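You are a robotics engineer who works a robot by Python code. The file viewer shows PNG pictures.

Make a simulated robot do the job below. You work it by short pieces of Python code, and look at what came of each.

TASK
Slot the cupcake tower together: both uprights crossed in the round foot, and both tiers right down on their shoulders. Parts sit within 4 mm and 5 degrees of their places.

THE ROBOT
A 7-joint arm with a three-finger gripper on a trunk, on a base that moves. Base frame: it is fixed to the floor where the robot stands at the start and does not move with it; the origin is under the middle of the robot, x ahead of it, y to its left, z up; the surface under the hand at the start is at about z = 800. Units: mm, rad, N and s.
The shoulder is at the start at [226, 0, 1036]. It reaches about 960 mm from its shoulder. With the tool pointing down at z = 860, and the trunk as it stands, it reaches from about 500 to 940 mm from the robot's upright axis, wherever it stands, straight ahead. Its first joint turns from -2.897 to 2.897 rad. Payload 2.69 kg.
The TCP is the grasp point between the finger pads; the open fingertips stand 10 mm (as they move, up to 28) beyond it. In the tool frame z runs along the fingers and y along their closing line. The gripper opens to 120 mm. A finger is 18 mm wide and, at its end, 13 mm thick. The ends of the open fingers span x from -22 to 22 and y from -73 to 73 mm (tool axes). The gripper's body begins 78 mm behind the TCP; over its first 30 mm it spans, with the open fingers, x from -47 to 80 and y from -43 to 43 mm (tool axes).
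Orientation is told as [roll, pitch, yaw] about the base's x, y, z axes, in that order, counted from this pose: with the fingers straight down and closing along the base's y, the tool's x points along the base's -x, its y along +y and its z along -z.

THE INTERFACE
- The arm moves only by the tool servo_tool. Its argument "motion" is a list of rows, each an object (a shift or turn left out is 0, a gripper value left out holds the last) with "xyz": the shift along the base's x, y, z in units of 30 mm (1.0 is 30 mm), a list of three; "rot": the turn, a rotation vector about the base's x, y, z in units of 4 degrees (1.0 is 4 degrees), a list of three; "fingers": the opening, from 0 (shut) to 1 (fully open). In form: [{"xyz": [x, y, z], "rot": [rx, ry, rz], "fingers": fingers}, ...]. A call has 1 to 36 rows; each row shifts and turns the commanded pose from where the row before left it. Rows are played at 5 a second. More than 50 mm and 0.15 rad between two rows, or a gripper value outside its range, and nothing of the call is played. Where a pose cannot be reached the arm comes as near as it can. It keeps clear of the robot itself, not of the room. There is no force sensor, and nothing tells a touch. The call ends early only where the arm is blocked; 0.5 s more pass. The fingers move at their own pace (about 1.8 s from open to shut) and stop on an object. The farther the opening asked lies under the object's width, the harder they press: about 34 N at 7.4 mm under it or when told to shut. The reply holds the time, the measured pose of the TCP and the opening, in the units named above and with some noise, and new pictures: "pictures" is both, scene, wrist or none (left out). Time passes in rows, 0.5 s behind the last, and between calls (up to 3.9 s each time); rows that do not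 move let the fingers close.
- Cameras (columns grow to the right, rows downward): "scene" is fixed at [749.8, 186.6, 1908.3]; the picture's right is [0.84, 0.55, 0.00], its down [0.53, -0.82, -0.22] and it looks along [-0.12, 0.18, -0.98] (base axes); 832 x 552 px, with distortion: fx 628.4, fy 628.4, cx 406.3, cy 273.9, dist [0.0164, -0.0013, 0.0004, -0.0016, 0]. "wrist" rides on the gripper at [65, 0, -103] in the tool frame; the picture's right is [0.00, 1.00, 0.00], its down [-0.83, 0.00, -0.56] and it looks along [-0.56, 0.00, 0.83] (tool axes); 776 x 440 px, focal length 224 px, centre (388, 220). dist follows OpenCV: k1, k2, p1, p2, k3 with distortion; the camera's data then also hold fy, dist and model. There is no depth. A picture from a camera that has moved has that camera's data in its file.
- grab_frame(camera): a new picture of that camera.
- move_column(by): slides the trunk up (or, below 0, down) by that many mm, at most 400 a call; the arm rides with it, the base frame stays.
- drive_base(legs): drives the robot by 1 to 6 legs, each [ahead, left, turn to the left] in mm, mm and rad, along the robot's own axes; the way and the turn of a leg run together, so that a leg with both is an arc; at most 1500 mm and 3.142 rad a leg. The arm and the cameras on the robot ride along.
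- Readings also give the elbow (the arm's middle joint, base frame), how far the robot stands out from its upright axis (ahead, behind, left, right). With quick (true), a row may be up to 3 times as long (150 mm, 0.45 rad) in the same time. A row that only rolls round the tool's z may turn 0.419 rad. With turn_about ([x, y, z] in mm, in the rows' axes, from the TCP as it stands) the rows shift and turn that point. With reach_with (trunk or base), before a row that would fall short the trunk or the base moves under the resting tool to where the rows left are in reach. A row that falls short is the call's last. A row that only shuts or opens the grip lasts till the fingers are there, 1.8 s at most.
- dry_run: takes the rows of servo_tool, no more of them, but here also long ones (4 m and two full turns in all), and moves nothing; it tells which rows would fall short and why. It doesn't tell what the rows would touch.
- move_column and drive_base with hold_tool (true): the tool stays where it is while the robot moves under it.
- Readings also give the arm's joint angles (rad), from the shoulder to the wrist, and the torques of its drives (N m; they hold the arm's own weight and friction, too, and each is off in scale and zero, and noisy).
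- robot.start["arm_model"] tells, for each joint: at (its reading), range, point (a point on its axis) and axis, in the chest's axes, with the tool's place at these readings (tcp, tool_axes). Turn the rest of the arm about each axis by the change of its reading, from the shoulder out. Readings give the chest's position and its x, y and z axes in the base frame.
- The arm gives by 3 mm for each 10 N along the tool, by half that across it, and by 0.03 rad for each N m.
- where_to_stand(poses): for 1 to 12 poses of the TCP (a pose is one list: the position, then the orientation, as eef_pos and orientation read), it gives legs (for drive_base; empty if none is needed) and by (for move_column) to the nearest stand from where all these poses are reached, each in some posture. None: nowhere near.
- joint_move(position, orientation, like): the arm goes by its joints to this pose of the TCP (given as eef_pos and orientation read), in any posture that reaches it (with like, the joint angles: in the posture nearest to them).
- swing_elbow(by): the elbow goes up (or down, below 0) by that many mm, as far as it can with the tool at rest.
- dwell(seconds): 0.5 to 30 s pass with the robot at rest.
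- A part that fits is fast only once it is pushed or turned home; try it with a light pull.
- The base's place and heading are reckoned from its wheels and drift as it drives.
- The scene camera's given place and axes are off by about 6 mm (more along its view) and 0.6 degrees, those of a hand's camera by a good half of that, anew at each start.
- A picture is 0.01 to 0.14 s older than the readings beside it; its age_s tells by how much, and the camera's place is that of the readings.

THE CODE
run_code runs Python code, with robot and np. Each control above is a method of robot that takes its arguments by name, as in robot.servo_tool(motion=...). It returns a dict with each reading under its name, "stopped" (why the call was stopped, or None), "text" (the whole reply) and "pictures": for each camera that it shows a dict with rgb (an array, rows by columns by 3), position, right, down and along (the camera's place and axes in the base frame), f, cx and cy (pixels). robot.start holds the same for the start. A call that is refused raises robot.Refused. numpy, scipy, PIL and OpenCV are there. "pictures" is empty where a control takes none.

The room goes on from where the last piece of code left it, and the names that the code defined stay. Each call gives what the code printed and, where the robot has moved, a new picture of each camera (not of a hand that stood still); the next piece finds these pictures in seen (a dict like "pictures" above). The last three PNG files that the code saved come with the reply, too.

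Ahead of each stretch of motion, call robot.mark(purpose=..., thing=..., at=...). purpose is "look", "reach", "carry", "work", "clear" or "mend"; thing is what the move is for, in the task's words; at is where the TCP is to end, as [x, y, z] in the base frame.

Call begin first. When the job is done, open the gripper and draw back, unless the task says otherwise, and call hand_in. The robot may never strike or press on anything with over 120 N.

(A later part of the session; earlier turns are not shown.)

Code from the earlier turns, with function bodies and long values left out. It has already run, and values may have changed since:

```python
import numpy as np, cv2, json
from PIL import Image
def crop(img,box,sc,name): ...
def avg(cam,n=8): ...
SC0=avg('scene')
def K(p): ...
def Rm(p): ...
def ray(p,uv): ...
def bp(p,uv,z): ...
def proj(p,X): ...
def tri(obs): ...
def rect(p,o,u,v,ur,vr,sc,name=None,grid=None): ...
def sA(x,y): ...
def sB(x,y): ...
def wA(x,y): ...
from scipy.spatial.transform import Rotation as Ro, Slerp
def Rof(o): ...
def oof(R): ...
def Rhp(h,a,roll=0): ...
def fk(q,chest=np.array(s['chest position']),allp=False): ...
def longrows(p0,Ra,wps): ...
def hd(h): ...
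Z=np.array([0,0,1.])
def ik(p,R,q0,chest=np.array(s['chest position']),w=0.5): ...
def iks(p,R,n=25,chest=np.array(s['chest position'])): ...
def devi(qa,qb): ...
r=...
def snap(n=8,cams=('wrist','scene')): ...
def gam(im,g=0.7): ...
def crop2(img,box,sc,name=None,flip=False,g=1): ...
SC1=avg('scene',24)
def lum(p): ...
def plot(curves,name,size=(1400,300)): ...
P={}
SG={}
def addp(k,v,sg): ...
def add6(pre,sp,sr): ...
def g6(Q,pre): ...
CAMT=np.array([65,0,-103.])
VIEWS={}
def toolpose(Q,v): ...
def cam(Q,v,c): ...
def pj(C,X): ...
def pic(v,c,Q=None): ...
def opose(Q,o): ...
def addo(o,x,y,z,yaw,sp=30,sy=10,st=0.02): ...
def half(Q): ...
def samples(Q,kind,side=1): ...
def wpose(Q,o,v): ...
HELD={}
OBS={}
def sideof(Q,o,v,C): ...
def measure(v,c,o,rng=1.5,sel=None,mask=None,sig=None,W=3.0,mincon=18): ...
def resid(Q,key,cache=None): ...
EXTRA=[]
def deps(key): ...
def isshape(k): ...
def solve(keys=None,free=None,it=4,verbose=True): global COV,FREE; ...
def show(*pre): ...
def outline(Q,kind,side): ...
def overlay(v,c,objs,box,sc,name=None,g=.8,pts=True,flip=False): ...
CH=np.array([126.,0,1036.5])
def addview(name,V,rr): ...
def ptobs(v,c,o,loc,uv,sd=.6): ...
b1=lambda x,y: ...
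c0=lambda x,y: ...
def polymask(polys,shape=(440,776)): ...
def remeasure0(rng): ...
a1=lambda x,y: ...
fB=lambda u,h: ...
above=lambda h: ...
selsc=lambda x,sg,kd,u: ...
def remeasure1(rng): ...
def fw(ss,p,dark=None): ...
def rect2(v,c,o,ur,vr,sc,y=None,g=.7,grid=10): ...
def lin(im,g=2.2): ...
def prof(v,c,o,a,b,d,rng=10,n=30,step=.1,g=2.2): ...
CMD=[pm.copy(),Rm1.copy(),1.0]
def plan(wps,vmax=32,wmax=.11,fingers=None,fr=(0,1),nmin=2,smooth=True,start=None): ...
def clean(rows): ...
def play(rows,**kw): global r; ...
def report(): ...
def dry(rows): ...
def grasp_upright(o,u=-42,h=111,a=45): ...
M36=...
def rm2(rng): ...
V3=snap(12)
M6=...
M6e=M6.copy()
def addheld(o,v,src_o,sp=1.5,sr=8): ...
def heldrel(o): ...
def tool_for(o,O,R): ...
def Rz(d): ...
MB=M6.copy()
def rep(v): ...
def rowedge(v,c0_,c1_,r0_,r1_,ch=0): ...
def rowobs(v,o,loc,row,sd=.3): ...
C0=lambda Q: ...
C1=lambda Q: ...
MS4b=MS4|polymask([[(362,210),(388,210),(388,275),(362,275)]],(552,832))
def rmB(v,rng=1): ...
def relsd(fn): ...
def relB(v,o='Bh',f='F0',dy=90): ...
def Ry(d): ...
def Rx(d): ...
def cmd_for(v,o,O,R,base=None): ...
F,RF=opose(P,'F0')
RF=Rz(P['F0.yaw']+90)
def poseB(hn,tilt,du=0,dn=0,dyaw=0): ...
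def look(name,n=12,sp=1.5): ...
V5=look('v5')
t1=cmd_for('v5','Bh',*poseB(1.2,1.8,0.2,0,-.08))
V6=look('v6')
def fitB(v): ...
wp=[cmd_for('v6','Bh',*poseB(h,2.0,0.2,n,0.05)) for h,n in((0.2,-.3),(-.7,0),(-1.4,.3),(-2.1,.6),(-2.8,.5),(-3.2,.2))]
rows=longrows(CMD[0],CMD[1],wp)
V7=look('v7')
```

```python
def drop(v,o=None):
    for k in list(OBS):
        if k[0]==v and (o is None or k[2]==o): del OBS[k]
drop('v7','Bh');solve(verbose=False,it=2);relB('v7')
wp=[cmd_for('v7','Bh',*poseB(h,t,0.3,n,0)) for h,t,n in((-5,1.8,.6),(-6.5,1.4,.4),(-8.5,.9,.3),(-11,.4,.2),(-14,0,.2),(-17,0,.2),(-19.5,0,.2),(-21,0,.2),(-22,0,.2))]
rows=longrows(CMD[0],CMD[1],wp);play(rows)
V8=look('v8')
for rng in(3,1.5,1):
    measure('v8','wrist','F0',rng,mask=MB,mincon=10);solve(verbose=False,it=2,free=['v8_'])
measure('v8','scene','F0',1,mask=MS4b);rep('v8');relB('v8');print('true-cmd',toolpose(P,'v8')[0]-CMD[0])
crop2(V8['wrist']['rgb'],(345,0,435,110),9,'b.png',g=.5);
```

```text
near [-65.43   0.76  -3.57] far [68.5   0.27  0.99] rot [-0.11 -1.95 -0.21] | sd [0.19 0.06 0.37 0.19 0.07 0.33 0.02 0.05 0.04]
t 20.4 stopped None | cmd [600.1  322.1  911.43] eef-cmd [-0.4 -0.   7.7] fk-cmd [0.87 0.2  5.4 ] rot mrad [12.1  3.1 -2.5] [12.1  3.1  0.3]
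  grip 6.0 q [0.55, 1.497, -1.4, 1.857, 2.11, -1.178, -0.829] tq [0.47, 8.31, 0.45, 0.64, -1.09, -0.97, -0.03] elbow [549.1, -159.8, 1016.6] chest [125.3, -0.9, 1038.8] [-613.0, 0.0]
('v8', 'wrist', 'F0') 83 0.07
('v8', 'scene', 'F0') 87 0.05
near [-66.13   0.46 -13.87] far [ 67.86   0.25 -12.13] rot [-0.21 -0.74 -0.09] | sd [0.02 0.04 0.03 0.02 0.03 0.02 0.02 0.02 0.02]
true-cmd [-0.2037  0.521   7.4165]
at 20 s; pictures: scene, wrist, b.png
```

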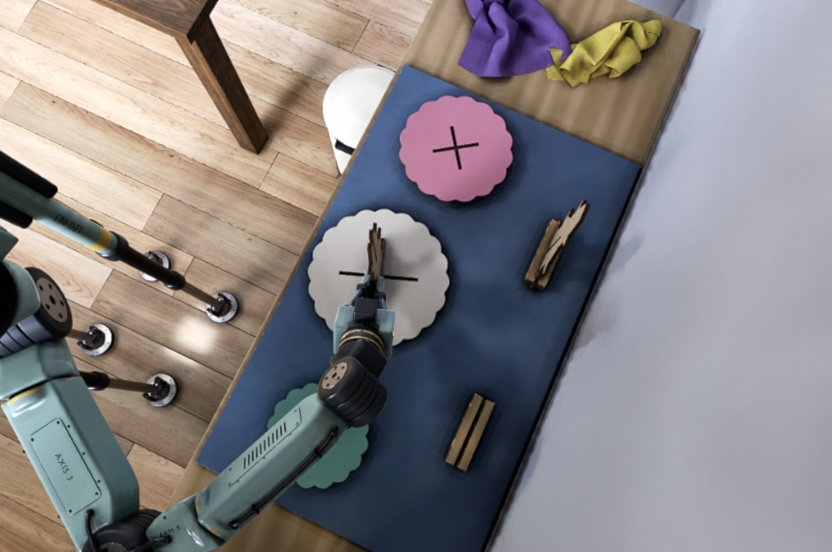

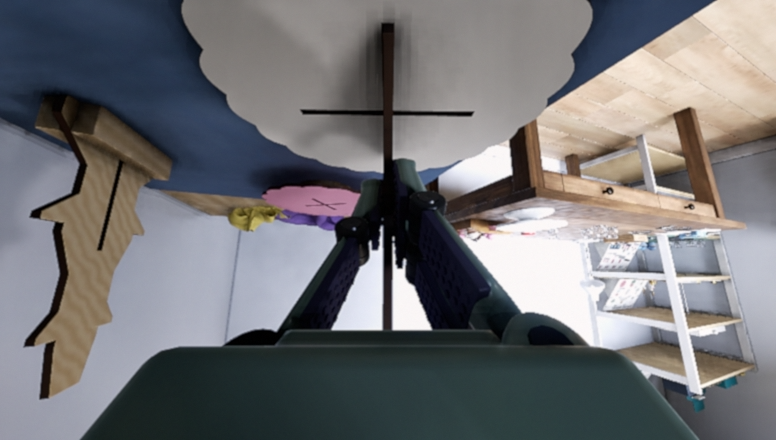

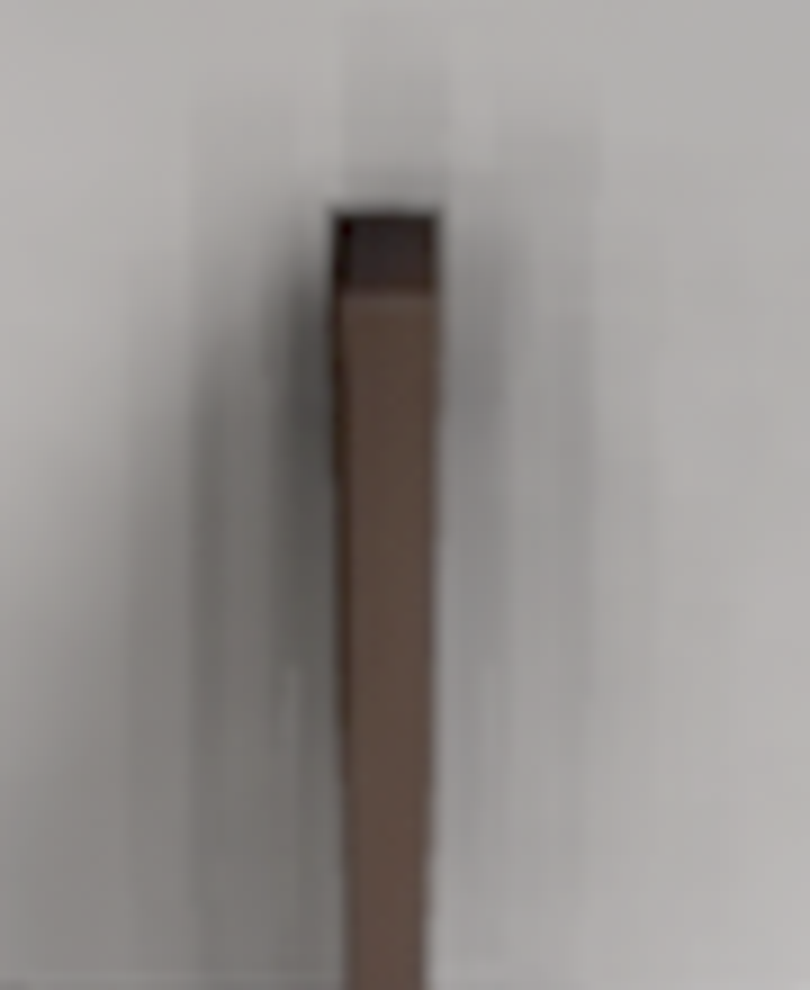

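```python
def jac(q):
    X,Rt,Pp,AX=fk(np.array(q),CH,True);return np.vstack([np.cross(AX,(X-Pp)/1000).T,AX.T])
def force(rr,ref):
    d=np.array(rr['joint torques'])-np.mean([x['joint torques'] for x in ref],0);J=jac(rr['joint angles'])
    sd=np.array([.4,.5,.4,.5,.15,.15,.06]);A=np.vstack([J.T/sd[:,None],np.diag([1/30]*3+[1/.7]*3)]);return np.linalg.lstsq(A,np.r_[d/sd,np.zeros(6)],rcond=None)[0]
ref=[VIEWS[v]['rd'] for v in('v4','v5','v6','v7')]
print('wrench the tool exerts',force(r,ref))
im=np.hstack([np.array(crop2(VIEWS[v]['wrist']['f32'],(370,0,410,40),10,g=.3)) for v in('v4','v5','v6')]);Image.fromarray(im).save('a.png')
crop2(SC0['rgb'],(335,232,425,322),10,'b.png',g=.3)
print(VIEWS['v6']['wrist']['f32'][1:11,389].round(1));print(SC1['rgb'][274:279,376:381].reshape(5,-1))
```

```text
wrench the tool exerts [ -2.3603  -2.3896 -13.4536   0.2819  -0.594   -0.5412]
[[66.6 64.8 63.8]
 [16.9 15.9 15.4]
 [ 0.2  0.   0. ]
 [ 0.8  0.9  0.7]
 [ 0.8  0.8  0.7]
 [ 0.7  0.7  0.5]
 [ 1.   0.8  1. ]
 [ 1.5  0.3  0.2]
 [ 5.8  2.6  1.7]
 [14.9  9.4  7.6]]
[[ 95  93  93  40  39  39   0   0   0  23  21  21  84  83  83]
 [ 16  15  15   2   1   1   0   0   0   6   5   5  35  34  34]
 [  1   0   0   0   0   0   1   0   0   0   0   0   0   0   0]
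 [ 43  41  41   4   3   3   0   0   0  16  15  15  45  43  43]
 [ 93  91  91  20  18  18   0   0   0  52  50  50 115 113 113]]
at 20 s; pictures: a.png, b.png
```

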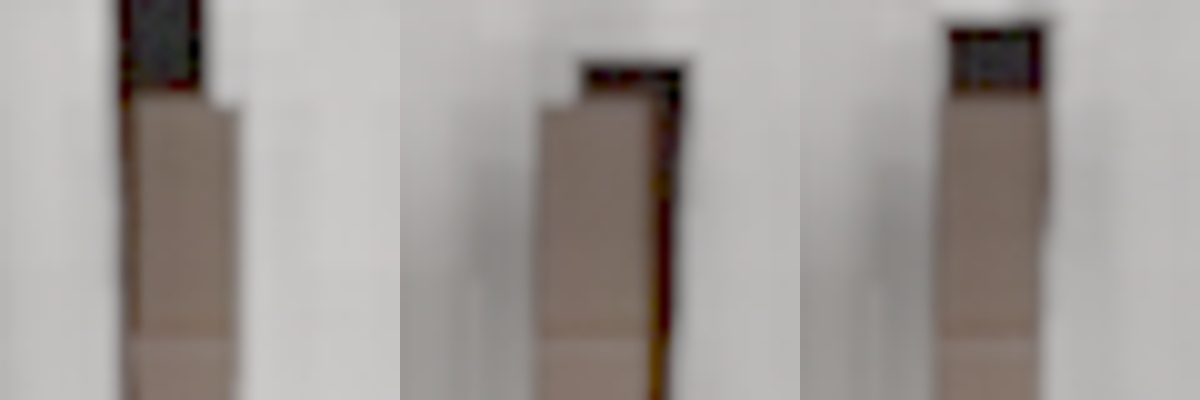

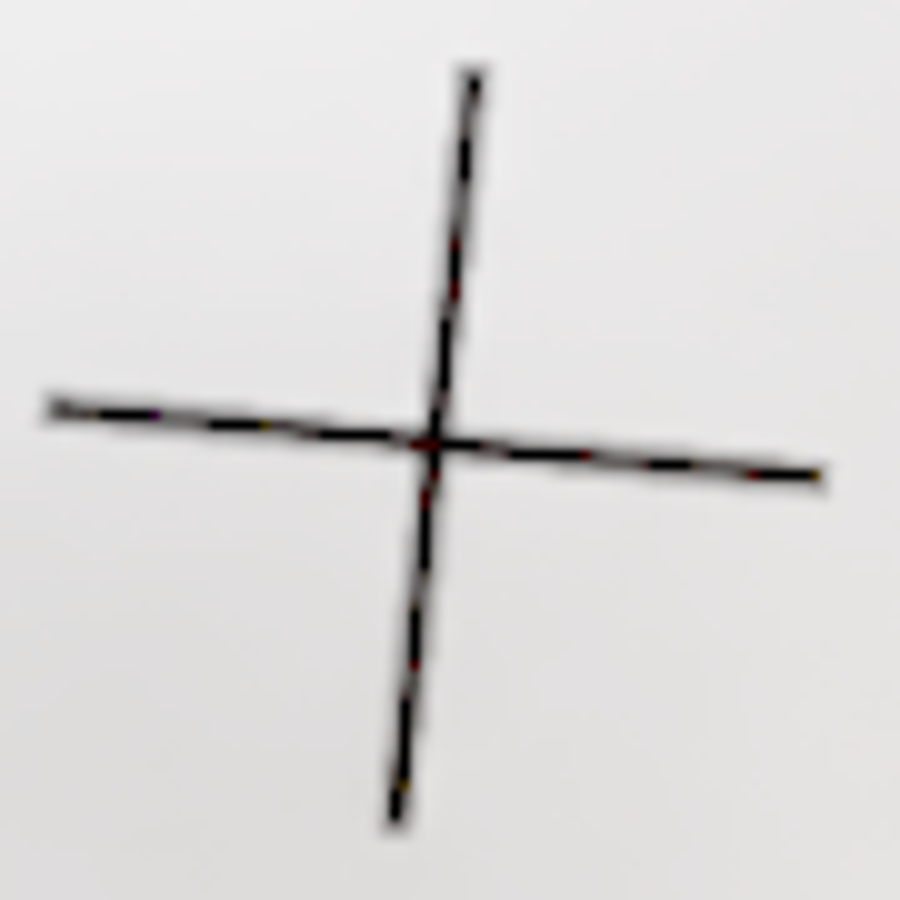

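```python
def depthB(v):
    # height of the tab's top corner over the foot, from its row in the hand picture, taking u=-69.3
    row=rowedge(v,385,391,29,40);C=cam(P,v,'wrist');hs=np.arange(-3,10,.02)
    F_,_=opose(P,'F0');X=F_+RF@[-69.3,0,0]+hs[:,None]*Z;return row,hs[np.abs(pj(C,X)[:,1]-row).argmin()]
print(depthB('v8'))
rows,_=plan([(CMD[0]+[0,0,-9],Ro.from_rotvec(RF[:,1]*np.radians(.8)).as_matrix()@CMD[1])],vmax=4);play(rows)
V9=look('v9',sp=2)
for rng in(3,1.5,1):
    measure('v9','wrist','F0',rng,mask=MB,mincon=10);solve(verbose=False,it=2,free=['v9_'])
rep('v9');relB('v9');print('true-cmd',toolpose(P,'v9')[0]-CMD[0],depthB('v9'),force(r,ref))
crop2(V9['wrist']['rgb'],(345,0,435,110),9,'b.png',g=.5);
```

```text
(np.float64(32.354826337832726), np.float64(5.240000000000007))
t 21.6 stopped None | cmd [600.1  322.1  902.43] eef-cmd [ 0.7 -0.  13.9] fk-cmd [ 2.23  0.62 10.66] rot mrad [25.6 11.7  0.9] [25.3 10.1  0.3]
  grip 6.0 q [0.548, 1.494, -1.408, 1.85, 2.112, -1.176, -0.841] tq [-0.04, 7.11, -3.08, 0.15, -2.46, -2.04, -0.01] elbow [551.7, -155.4, 1016.1] chest [125.7, -1.7, 1038.4] [-613.0, 0.0]
('v9', 'wrist', 'F0') 83 0.05
near [-66.54  -0.29 -16.93] far [ 67.45   0.1  -14.91] rot [-0.13 -0.86  0.17] | sd [0.02 0.04 0.02 0.02 0.02 0.02 0.02 0.02 0.02]
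true-cmd [ 0.7979  0.3357 13.4101] (np.float64(37.98784229680965), np.float64(5.060000000000008)) [ -1.0021  -0.7809 -21.0595  -0.3199  -0.6855  -0.3544]
at 22 s; pictures: scene, wrist, b.png
```

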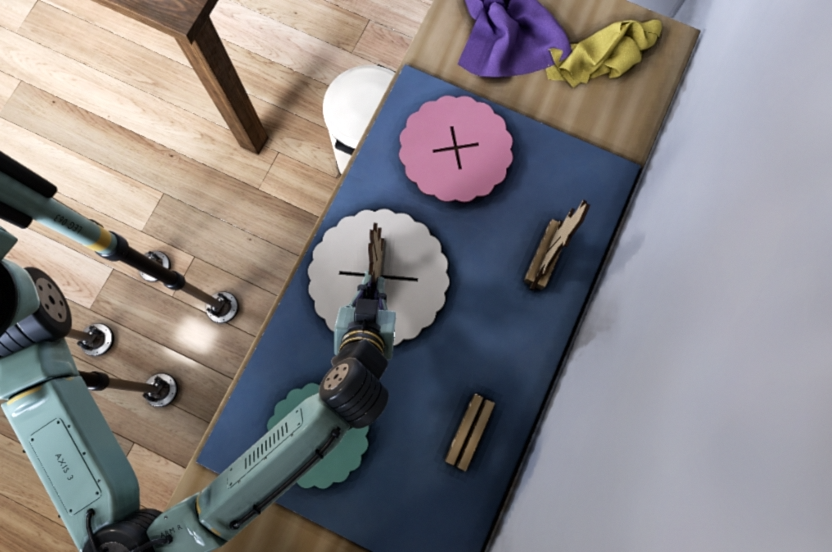

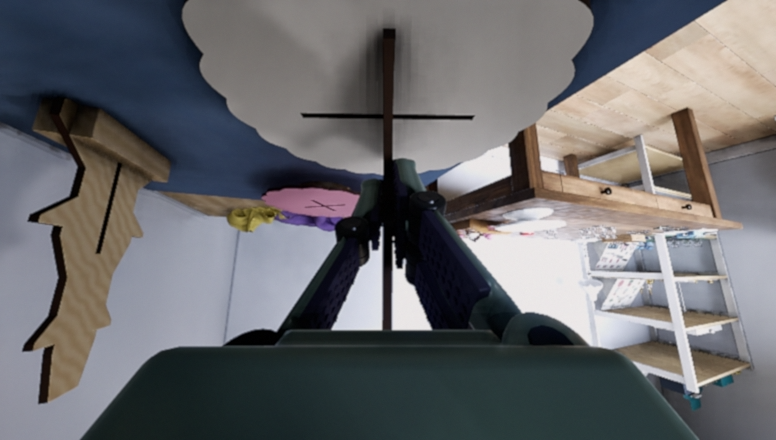

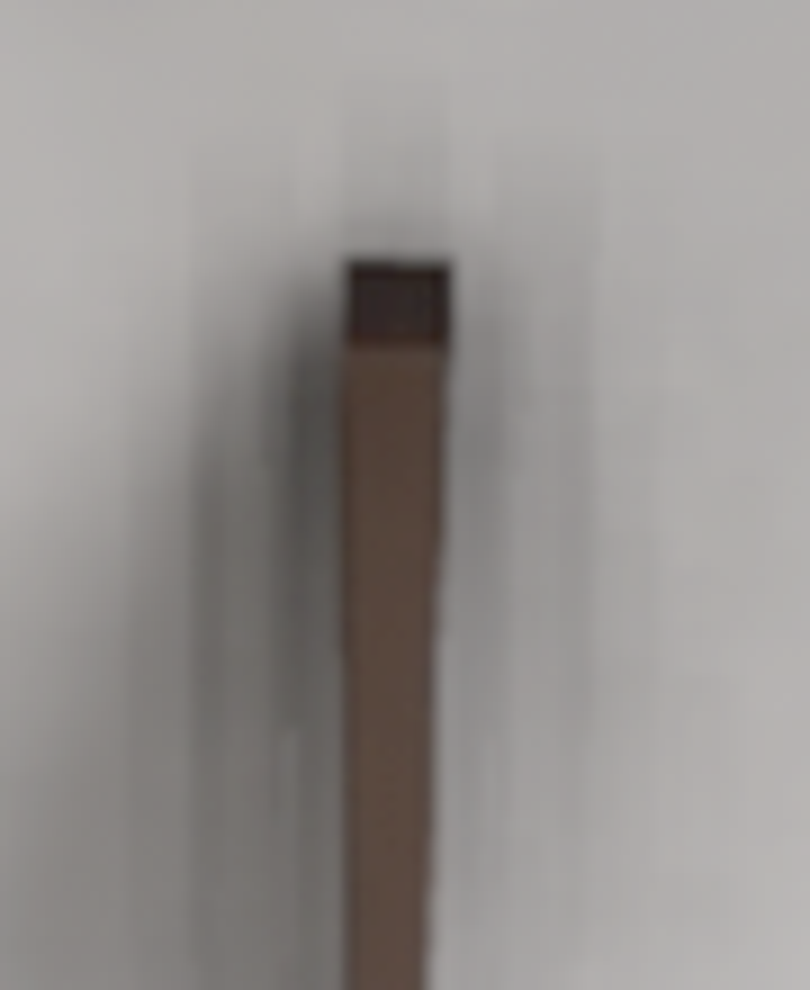

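```python
X9,R9=toolpose(P,'v9');neutral=(X9-[0,0.8,-0.7],R9.copy());print(neutral[0]-CMD[0])
rows,_=plan([(neutral[0]+[0,0,3.0],neutral[1])],vmax=6,wmax=.01);play(rows)
V10=look('v10',sp=2)
for rng in(3,1.5,1):
    measure('v10','wrist','F0',rng,mask=MB,mincon=10);solve(verbose=False,it=2,free=['v10_'])
rep('v10');relB('v10');print('true-cmd',toolpose(P,'v10')[0]-CMD[0],depthB('v10'),force(r,ref))
crop2(V10['wrist']['rgb'],(345,0,435,110),9,'b.png',g=.5);
```

```text
[ 0.7979 -0.4643 14.1101]
t 22.9 stopped None | cmd [600.9  321.64 919.54] eef-cmd [-0.5  0.3 -0.7] fk-cmd [-0.56  0.31 -2.68] rot mrad [-5.   4.9 -0.9] [-4.2  4.6 -0.8]
  grip 6.0 q [0.548, 1.501, -1.403, 1.852, 2.121, -1.182, -0.834] tq [-0.59, 10.79, 6.52, -0.42, 0.88, 0.64, 0.09] elbow [552.3, -158.6, 1016.9] chest [125.5, 0.4, 1038.6] [-613.0, 0.0]
('v10', 'wrist', 'F0') 83 0.07
near [-66.66   0.84 -14.81] far [ 67.32   1.39 -13.04] rot [ 0.27 -0.76  0.23] | sd [0.02 0.04 0.03 0.02 0.02 0.02 0.02 0.02 0.02]
true-cmd [-0.3908  0.6835 -1.6301] (np.float64(38.13766996214401), np.float64(7.180000000000009)) [ 0.3181  0.6352  0.7838 -0.1782  0.1025  0.1294]
at 23 s; pictures: scene, wrist, b.png
```

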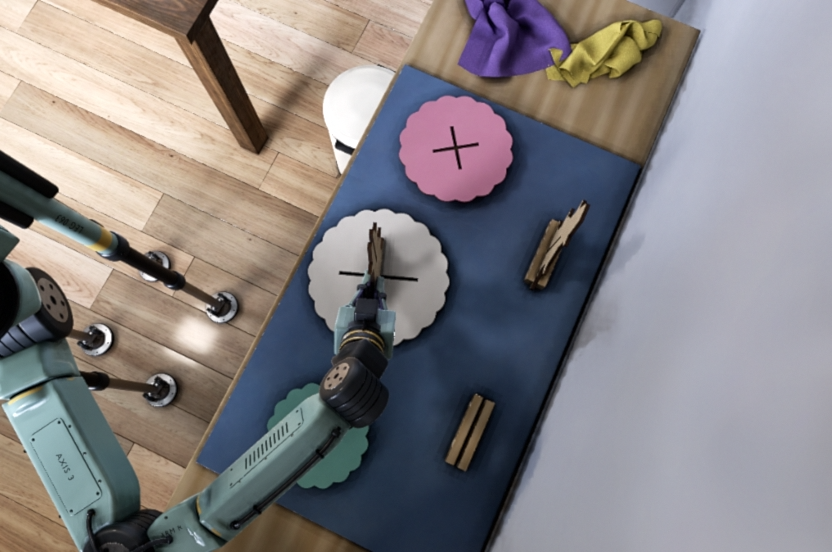

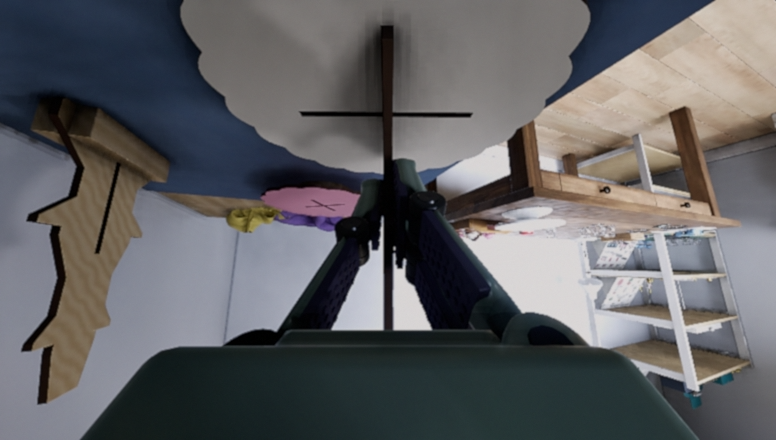

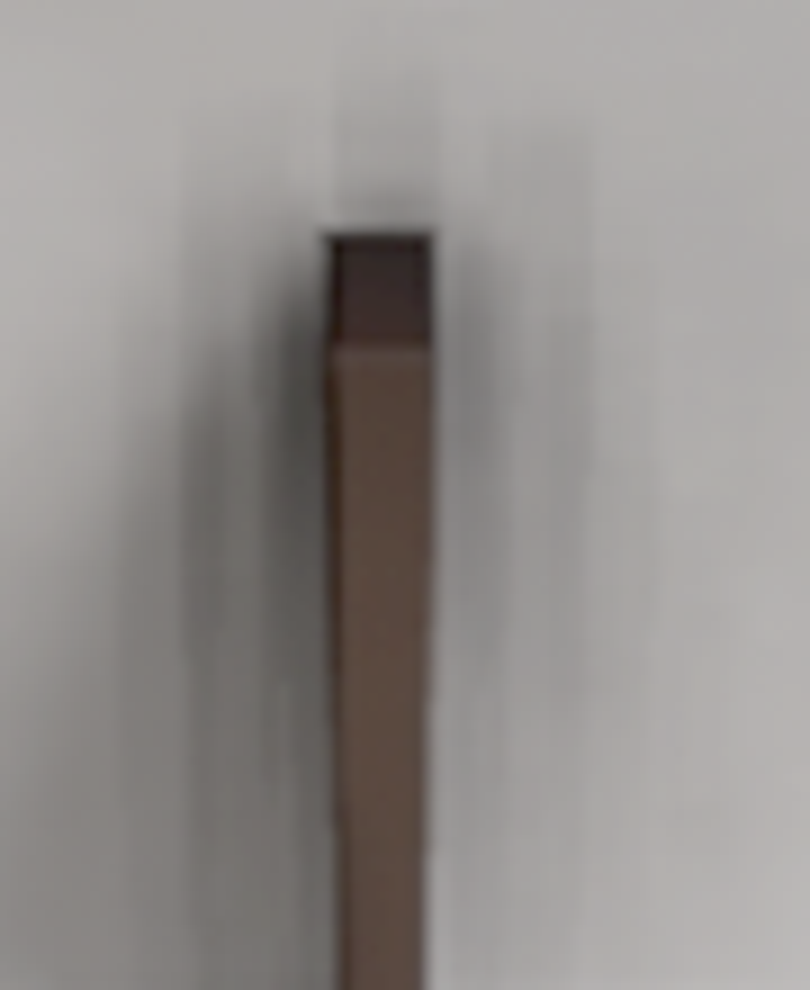

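```python
X,Rt=toolpose(P,'v3');C=cam(P,'v3','scene');box=(455,425,485,465);sc=24
im=np.array(crop2(V3['scene']['rgb'],box,sc,g=.7))
for zt,col in((20,(255,0,0)),(28,(0,255,0))):
    pts=np.array([[-22,3,zt],[22,3,zt],[22,16,zt],[-22,16,zt]],float);u=pj(C,X+pts@Rt.T)
    cv2.polylines(im,[(((u-box[:2]+.5)*sc-.5)*16).astype(np.int32)],True,col,1,cv2.LINE_AA,4)
Image.fromarray(im).save('a.png')
C=cam(P,'v3','wrist');box=(350,145,450,280);sc=7
im=np.array(crop2(V3['wrist']['f32'],box,sc,g=.4))
for zt,col in((20,(255,0,0)),(28,(0,255,0))):
  for pts in(np.array([[-22,3,zt],[22,3,zt],[22,16,zt],[-22,16,zt]],float),np.array([[-9,-3,zt],[9,-3,zt],[9,-16,zt],[-9,-16,zt]],float)):
    u=pj(C,X+pts@Rt.T);cv2.polylines(im,[(((u-box[:2]+.5)*sc-.5)*16).astype(np.int32)],True,col,1,cv2.LINE_AA,4)
Image.fromarray(im).save('b.png')
```

```text
at 23 s; pictures: a.png, b.png
```

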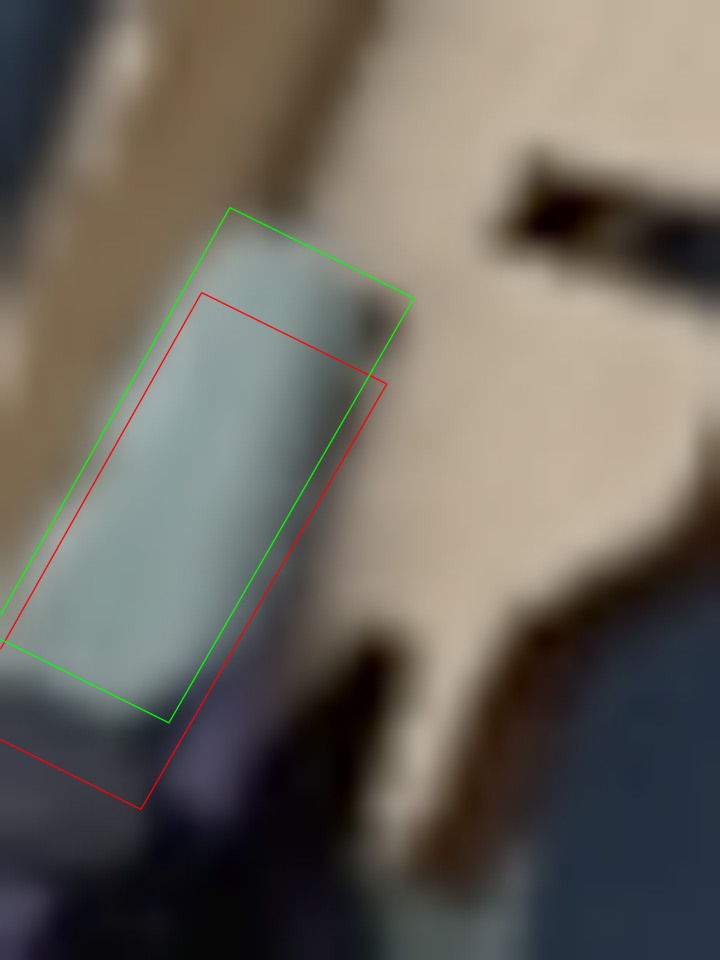

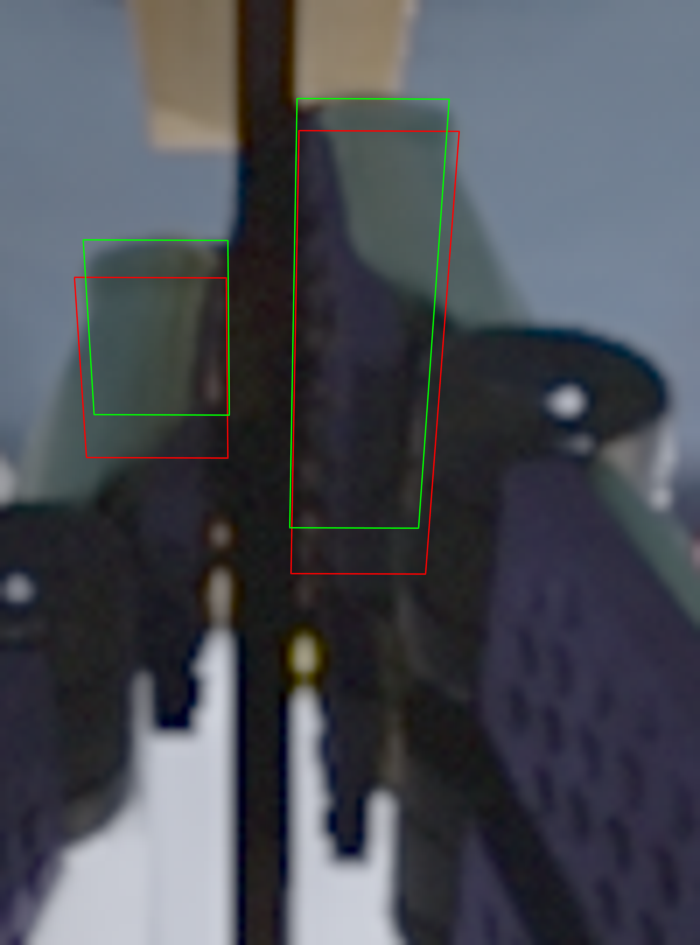

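```python
robot.mark(purpose='work',thing='upright with the slot at its top, seated in the round foot',at=[600.9,321.6,915.5])
seat=CMD[0]+[0,0,-4]-RF[:,1]*.5
rows=longrows(CMD[0],CMD[1],[(CMD[0]*.5+seat*.5,CMD[1]),(seat,CMD[1]),(seat,CMD[1])]);play(rows)
robot.mark(purpose='clear',thing='upright with the slot at its top',at=list(map(float,seat-75*CMD[1][:,2])))
rows=[dict(fingers=.12),dict(fingers=.22),dict(fingers=.3)]
CMD2=CMD[2];back=seat-75*CMD[1][:,2]
rw,_=plan([(back,CMD[1])],vmax=22);play(rows+rw)
V11=look('v11')
```

```text
t 23.5 stopped None | cmd [601.34 321.88 915.54] eef-cmd [1.  1.6 1.5] fk-cmd [-0.03  1.01 -0.69] rot mrad [-3.2  1.3 -0.1] [-4.6  1.2 -0.7]
  grip 6.0 q [0.546, 1.497, -1.405, 1.85, 2.115, -1.18, -0.838] tq [-0.15, 10.22, 6.29, 0.12, 0.2, 0.9, -0.04] elbow [549.9, -158.0, 1019.1] chest [125.3, 0.2, 1038.8] [-613.0, 0.0]
t 26.7 stopped None | cmd [626.81 274.46 967.77] eef-cmd [-0.   1.   0.2] fk-cmd [ 0.2   1.77 -1.43] rot mrad [ 2.9 -4.5 -3.7] [ 1.1 -5.1 -2.3]
  grip 35.9 q [0.618, 1.548, -1.312, 1.792, 2.217, -1.302, -0.897] tq [-0.18, 10.73, 5.9, -0.28, 0.67, 0.49, 0.07] elbow [538.6, -180.7, 1037.6] chest [125.5, 0.4, 1038.3] [-613.0, 0.0]
at 27 s; pictures: scene, wrist
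```

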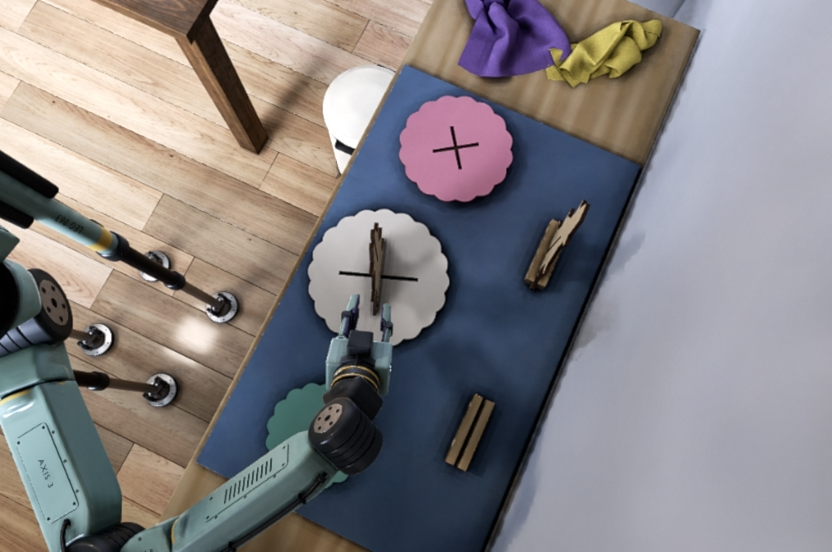

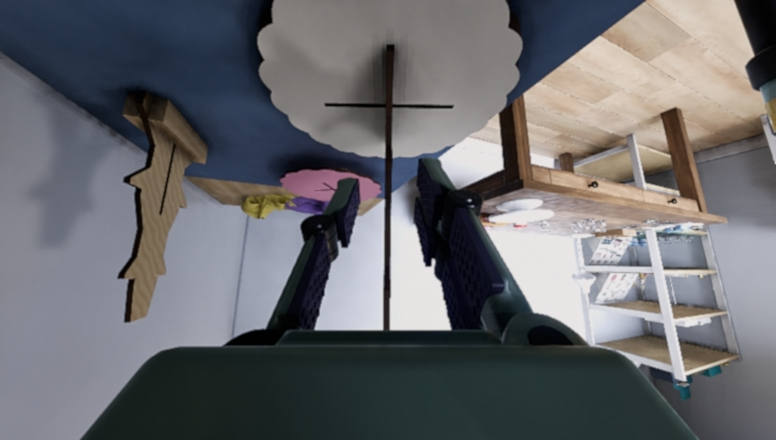

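```python
addo('B1',F[0],F[1],F[2]-14.3,P['F0.yaw']+90,sp=2,sy=.3,st=1.5)
M36B=M36.copy();M36B[:170,380:399]=True
MS11=polymask([[(340,292),(362,292),(362,322),(378,322),(380,302),(396,302),(400,420),(300,420)]],(552,832))
selB1=lambda x,sg,kd,u:np.isin(sg,(2,6,7,11,12,13,-13,-12,-11,-6,-2))
for rng in(3,1.5,1):
    measure('v11','wrist','F0',rng,mask=M36B,mincon=10)
    if rng<3:
        measure('v11','wrist','A0',rng,mask=M36B,mincon=10,sel=lambda x,sg,kd,u:(x[:,2]>45)|((x[:,0]<-55)&(sg>-20)&(kd==0)))
        measure('v11','wrist','B1',rng,mask=M36,edgeon=True,sel=lambda x,sg,kd,u:(sg<0)&(sg>-20)&(x[:,2]>18),mincon=10)
        measure('v11','scene','B1',rng,sel=selB1,mask=MS11,W=2)
        measure('v11','scene','F0',rng,mask=MS11|polymask([[(366,215),(389,215),(389,320),(366,320)]],(552,832)))
    solve(verbose=False,it=2,free=['v11_'] if rng==3 else None)
rowobs('v11','B1',C1,rowedge('v11',387,393,48,56));print(rowedge('v11',387,393,48,56));solve(verbose=False,it=2)
rep('v11');relB('v11','B1');show('F0.','A0.','B1.','wm_')
overlay('v11','scene',['B1','F0'],(345,212,410,322),9,'c.png',g=.7);
gA,RA=grasp_upright('A0',u=-44.5,h=108);preA=gA-70*RA[:,2];print(gA,preA)
rows,path=plan([(np.array([715,300,972]),Rhp(110,45)),(preA-60*hd(98)+[-8,0,4],Rhp(99,45)),(preA,RA)]);print(np.array([p for p,_ in path]).round());dry(rows)
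robot.mark(purpose='reach',thing='upright with the slot at its bottom',at=list(map(float,gA)))
play(rows);V12=look('v12')
```

```text
50.74854328528557
('v11', 'wrist', 'F0') 92 0.07
('v11', 'wrist', 'A0') 114 0.09
('v11', 'wrist', 'B1') 40 0.1
('v11', 'scene', 'B1') 40 0.09
('v11', 'scene', 'F0') 100 0.05
near [-68.67  -0.24 -12.39] far [ 65.31  -1.32 -13.96] rot [-0.11  0.67 -0.46] | sd [0.78 0.04 0.79 0.78 0.1  0.53 0.02 0.2  0.05]
F0. x=579.68(0.64) y=361.28(0.59) z=824.11(1.01) yaw=28.26(0.08) a=0.02(0.01) b=0.01(0.01)
A0. x=808.02(0.93) y=561.16(0.86) z=804.43(1.02) yaw=98.32(0.09) a=0.18(0.03) b=0.29(0.04)
B1. x=581.16(0.70) y=360.17(0.82) z=810.94(1.05) yaw=117.80(0.09) a=-0.10(0.02) b=0.65(0.20)
wm_ t0=0.68(0.64) r0=-5.06(0.61) t1=-0.26(0.62) r1=-6.42(1.37) t2=-0.16(0.99) r2=3.24(0.61)
[814.7119 517.7228 912.6552] [821.8718 468.7459 962.1527]
[[635. 275. 968.]
 [655. 279. 970.]
 [686. 288. 971.]
 [713. 299. 972.]
 [741. 314. 972.]
 [770. 334. 971.]
 [796. 357. 969.]
 [815. 383. 968.]
 [822. 410. 966.]
 [822. 440. 964.]
 [822. 461. 963.]
 [822. 469. 962.]]
12 every row is in reach
t 29.5 stopped None | cmd [821.87 468.75 962.15] eef-cmd [ 0.4 -1.4  1. ] fk-cmd [ 1.32 -2.78  4.96] rot mrad [-0.1 -0.5  0.2] [-2.5  0.4 -0.3]
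  grip 35.9 q [-0.087, 1.648, -1.382, 0.735, 2.1, -1.26, -0.937] tq [-0.12, 16.7, 4.41, 0.9, 0.71, 0.71, 0.09] elbow [581.1, 66.0, 1065.5] chest [125.9, -0.8, 1033.8] [-613.0, 0.0]
at 30 s; pictures: scene, wrist, c.png
```

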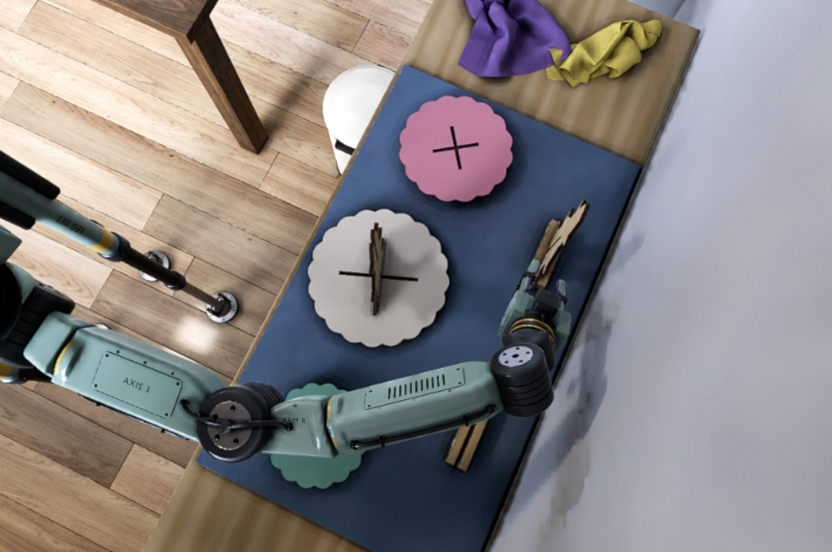

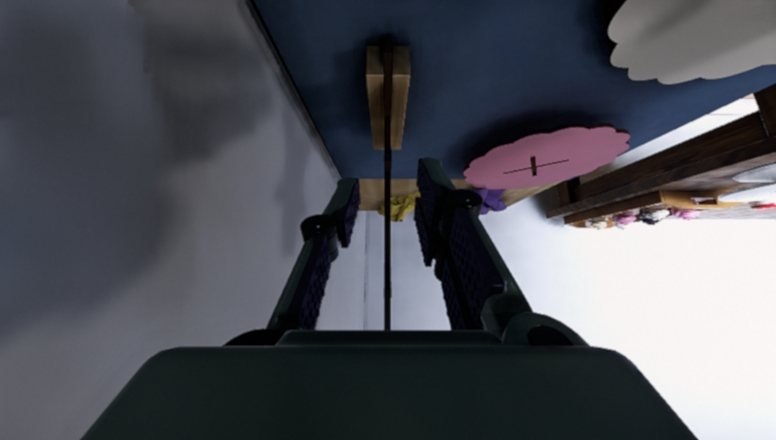

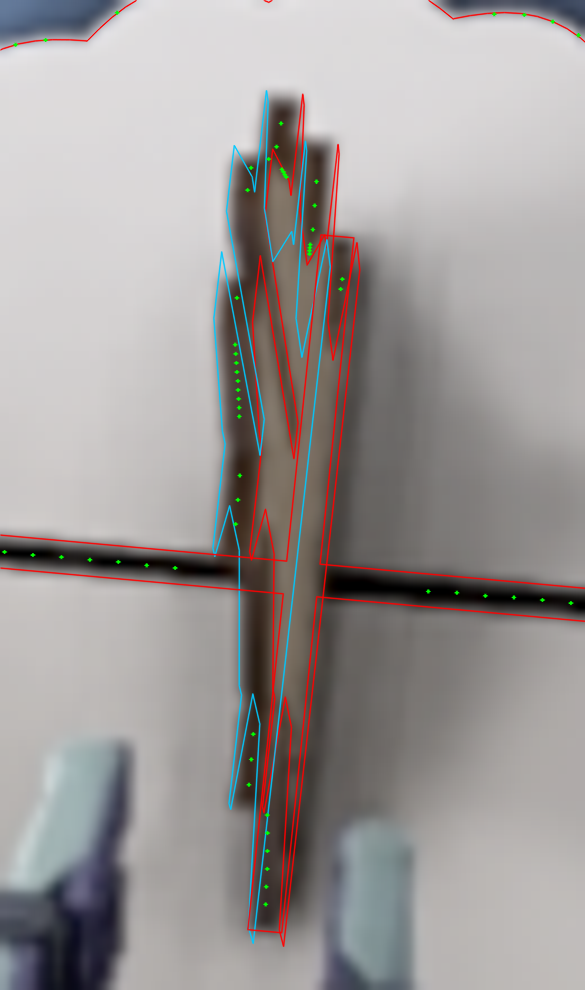

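```python
drop('v11','B1');EXTRA.pop()
for i in range(3): SG['v12_t%d'%i]=2
for rng in(3,1.5,1):
    measure('v12','wrist','F0',rng,mask=M36,mincon=10);measure('v12','wrist','K0',rng,mask=M36,mincon=10)
    if rng<3: measure('v12','wrist','A0',rng,mask=M36,edgeon=True,sel=lambda x,sg,kd,u:(sg<0)&(sg>-20)&(x[:,2]>30),mincon=10)
    solve(verbose=False,it=2,free=['v12_'] if rng==3 else None)
print(rowedge('v12',385,391,44,56));rowobs('v12','A0',C1,rowedge('v12',385,391,44,56),.5);solve(verbose=False,it=2)
rep('v12');show('A0.','K0.','G0.','F0.','v12_')
X,Rt=toolpose(P,'v12');O,R=opose(P,'A0')
print('true-cmd',X-CMD[0],1e3*Ro.from_matrix(Rt@CMD[1].T).as_rotvec(),'plate in tool',Rt.T@(O+R@[-44.5,0,108]-X),Rt.T@R[:,1])
for v in VIEWS:
    if 'cmd' in VIEWS[v]: print(v,(toolpose(P,v)[0]-VIEWS[v]['cmd'][0]).round(2),(toolpose(P,v)[0]-VIEWS[v]['fk'][0]).round(2),VIEWS[v]['rd']['chest position'])
overlay('v12','wrist',['A0','F0','K0'],(330,0,776,340),3,'a.png',g=.6);
```

```text
52.23205269727858
('v12', 'wrist', 'F0') 25 0.05
('v12', 'wrist', 'K0') 101 0.09
('v12', 'wrist', 'A0') 34 0.15
A0. x=808.50(0.97) y=560.88(0.89) z=805.01(1.16) yaw=98.29(0.09) a=0.12(0.02) b=0.25(0.03)
K0. x=565.00(0.95) y=637.67(0.89) z=837.19(1.15) yaw=43.17(0.09) a=-0.01(0.02) b=0.01(0.02)
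G0. x=648.30(0.61) y=81.44(0.58) z=837.73(1.14) yaw=43.26(0.08) a=-0.00(0.02) b=-0.00(0.02)
F0. x=580.01(0.69) y=361.07(0.62) z=824.62(1.15) yaw=28.23(0.08) a=0.03(0.01) b=0.00(0.01)
v12_ t0=0.47(0.53) r0=-1.74(0.52) t1=-0.56(0.53) r1=0.33(0.51) t2=-2.69(0.34) r2=-0.74(0.50)
true-cmd [ 1.353  -2.9882  0.4175] [-3.0098  0.2543 -0.7871] plate in tool [-2.2321  0.6134 71.8239] [-0.0007  1.     -0.0012]
v4 [-2.88  1.1   0.97] [-0.22  0.79 -2.89] [126.6, -0.3, 1034.1]
v5 [ 0.18  0.99 -0.5 ] [-0.17  0.42  1.58] [126.5, -0.2, 1038.0]
v6 [ 1.22  0.54 -0.39] [0.45 0.24 1.  ] [126.6, -0.2, 1037.9]
v7 [ 0.07  1.53 -0.84] [0.31 1.03 1.49] [126.6, -0.1, 1037.9]
v8 [-0.09  0.46  7.55] [-0.96  0.26  2.15] [125.3, -0.9, 1038.8]
v9 [ 0.92  0.28 13.54] [-1.31 -0.34  2.89] [125.7, -1.7, 1038.4]
v10 [-0.27  0.63 -1.5 ] [0.29 0.32 1.18] [125.5, 0.4, 1038.6]
v11 [-0.34  1.97 -1.42] [-0.53  0.2   0.01] [125.5, 0.4, 1038.3]
v12 [ 1.35 -2.99  0.42] [ 0.03 -0.21 -4.55] [125.9, -0.8, 1033.8]
at 30 s; pictures: a.png
```

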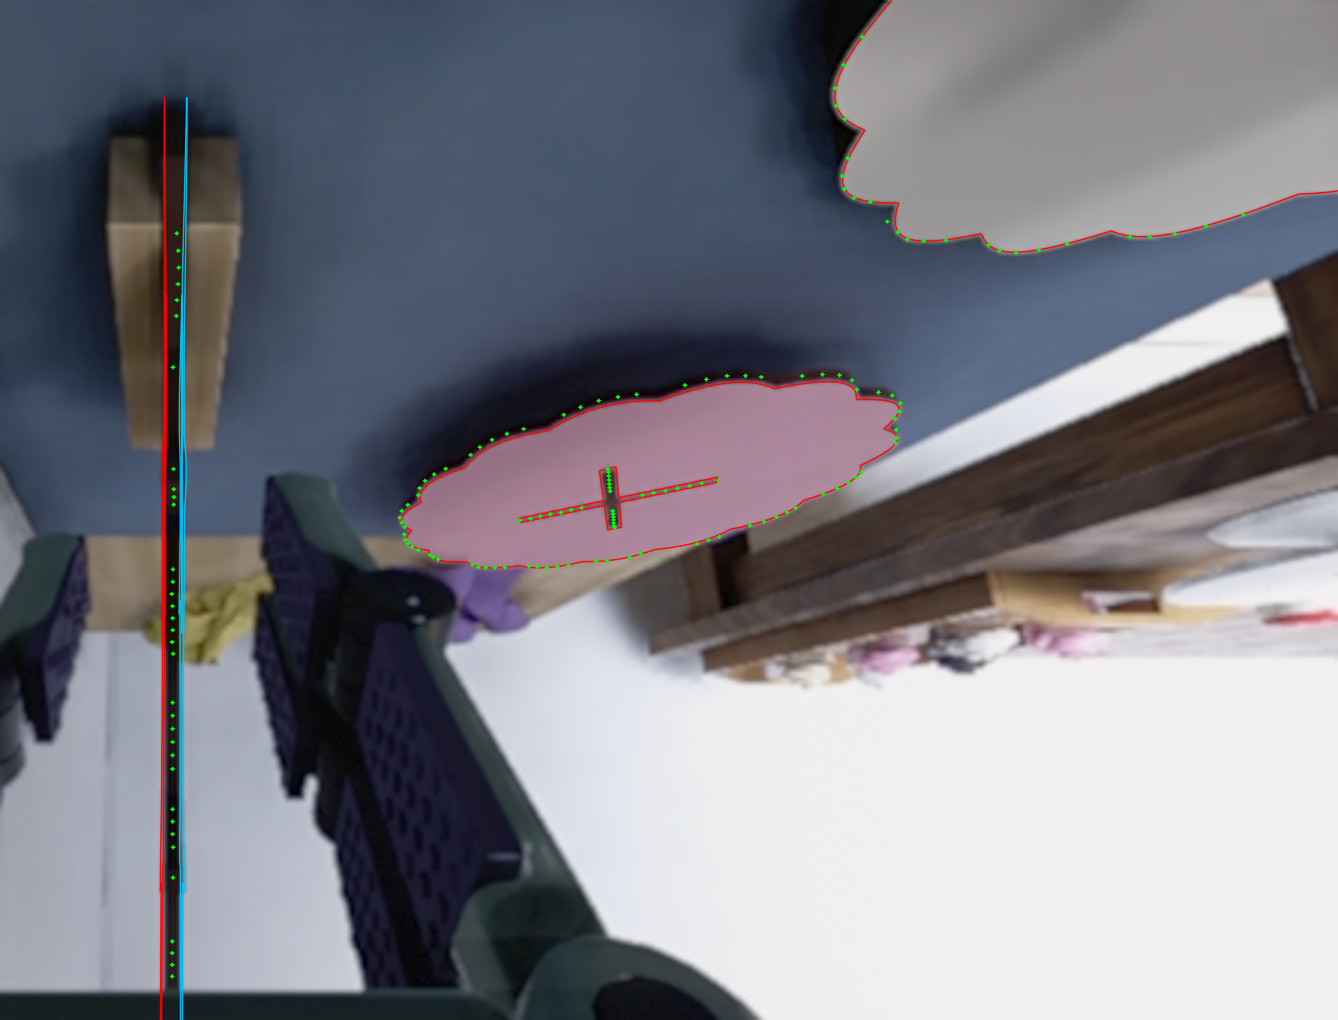

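```python
def addview(name,V,rr):
    X,Rt=fk(np.array(rr['joint angles']),np.array([125.9,0.2,rr['chest position'][2]-.7]));Rt=Ro.from_matrix(Rt).as_matrix()
    V=dict(V);V['fk']=(X,Rt);V['rd']=rr
    w=V['wrist'];Xc=w['position']-Rt@CAMT
    V['p']=(X*2+Xc+np.array(rr['eef_pos']))/4;V['R']=Ro.from_matrix([Rt,Rof(rr['orientation'])]).mean().as_matrix()
    VIEWS[name]=V;add6(name+'_',.7,1.5)
gA,RA=grasp_upright('A0',u=-44.5,h=108);tgt=gA-[.5,-.3,-.3]
rows,_=plan([(tgt,RA)],vmax=20,fingers=.2,fr=(0,1))
rows+=[dict(fingers=0.0),dict(xyz=[0,0,0])]
play(rows);V13=look('v13')
for rng in(3,1.5,1):
    measure('v13','wrist','F0',rng,mask=M6,mincon=10);measure('v13','wrist','K0',rng,mask=M6,mincon=10)
    solve(verbose=False,it=2,free=['v13_'] if rng==3 else None)
addheld('Ah','v13','A0',sp=1,sr=6);print(HELD['Ah'])
print(rowedge('v13',385,391,26,44));rowobs('v13','Ah',C1,rowedge('v13',385,391,26,44))
for rng in(1.5,1):
    measure('v13','wrist','Ah',rng,mask=M6e,edgeon=True,sel=lambda x,sg,kd,u:(sg<0)&(sg>-20)&(x[:,2]>24),mincon=10)
    solve(verbose=False,it=2)
rep('v13');show('Ah_','v13_');print(toolpose(P,'v13')[0]-CMD[0])
Image.fromarray(np.hstack([overlay('v0','scene',['A0'],(515,195,600,300),8,pts=False),overlay('v13','scene',['Ah'],(515,195,600,300),8)])).save('c.png')
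```

```text
t 32.2 stopped None | cmd [814.57 517.64 913.51] eef-cmd [ 0.9 -1.  -0.6] fk-cmd [ 2.05 -0.46  2.17] rot mrad [1.  4.2 2.8] [1.1 3.7 3. ]
  grip 5.9 q [-0.239, 1.592, -1.415, 0.567, 2.098, -1.208, -1.005] tq [-0.39, 17.64, 3.53, 0.96, 0.72, 0.55, 0.0] elbow [564.7, 118.8, 1048.4] chest [125.3, -0.2, 1034.7] [-613.0, 0.0]
(array([ 44.6982,   0.7648, 106.964 ]), array([[-0.7044, -0.0007, -0.7098],
       [-0.0024,  1.    ,  0.0014],
       [ 0.7098,  0.0027, -0.7044]]))
37.68910748381768
('v13', 'wrist', 'F0') 12 0.11
('v13', 'wrist', 'K0') 102 0.09
('v13', 'wrist', 'Ah') 9 0.03
Ah_ t0=-0.02(0.78) r0=1.92(0.82) t1=-0.11(0.55) r1=-0.01(5.75) t2=0.04(0.85) r2=5.73(3.83)
v13_ t0=-0.13(0.54) r0=-1.25(0.51) t1=0.09(0.53) r1=-0.97(0.53) t2=-0.52(0.34) r2=-0.29(0.53)
[ 1.3931 -0.2549 -1.0866]
at 32 s; pictures: scene, wrist, c.png
```

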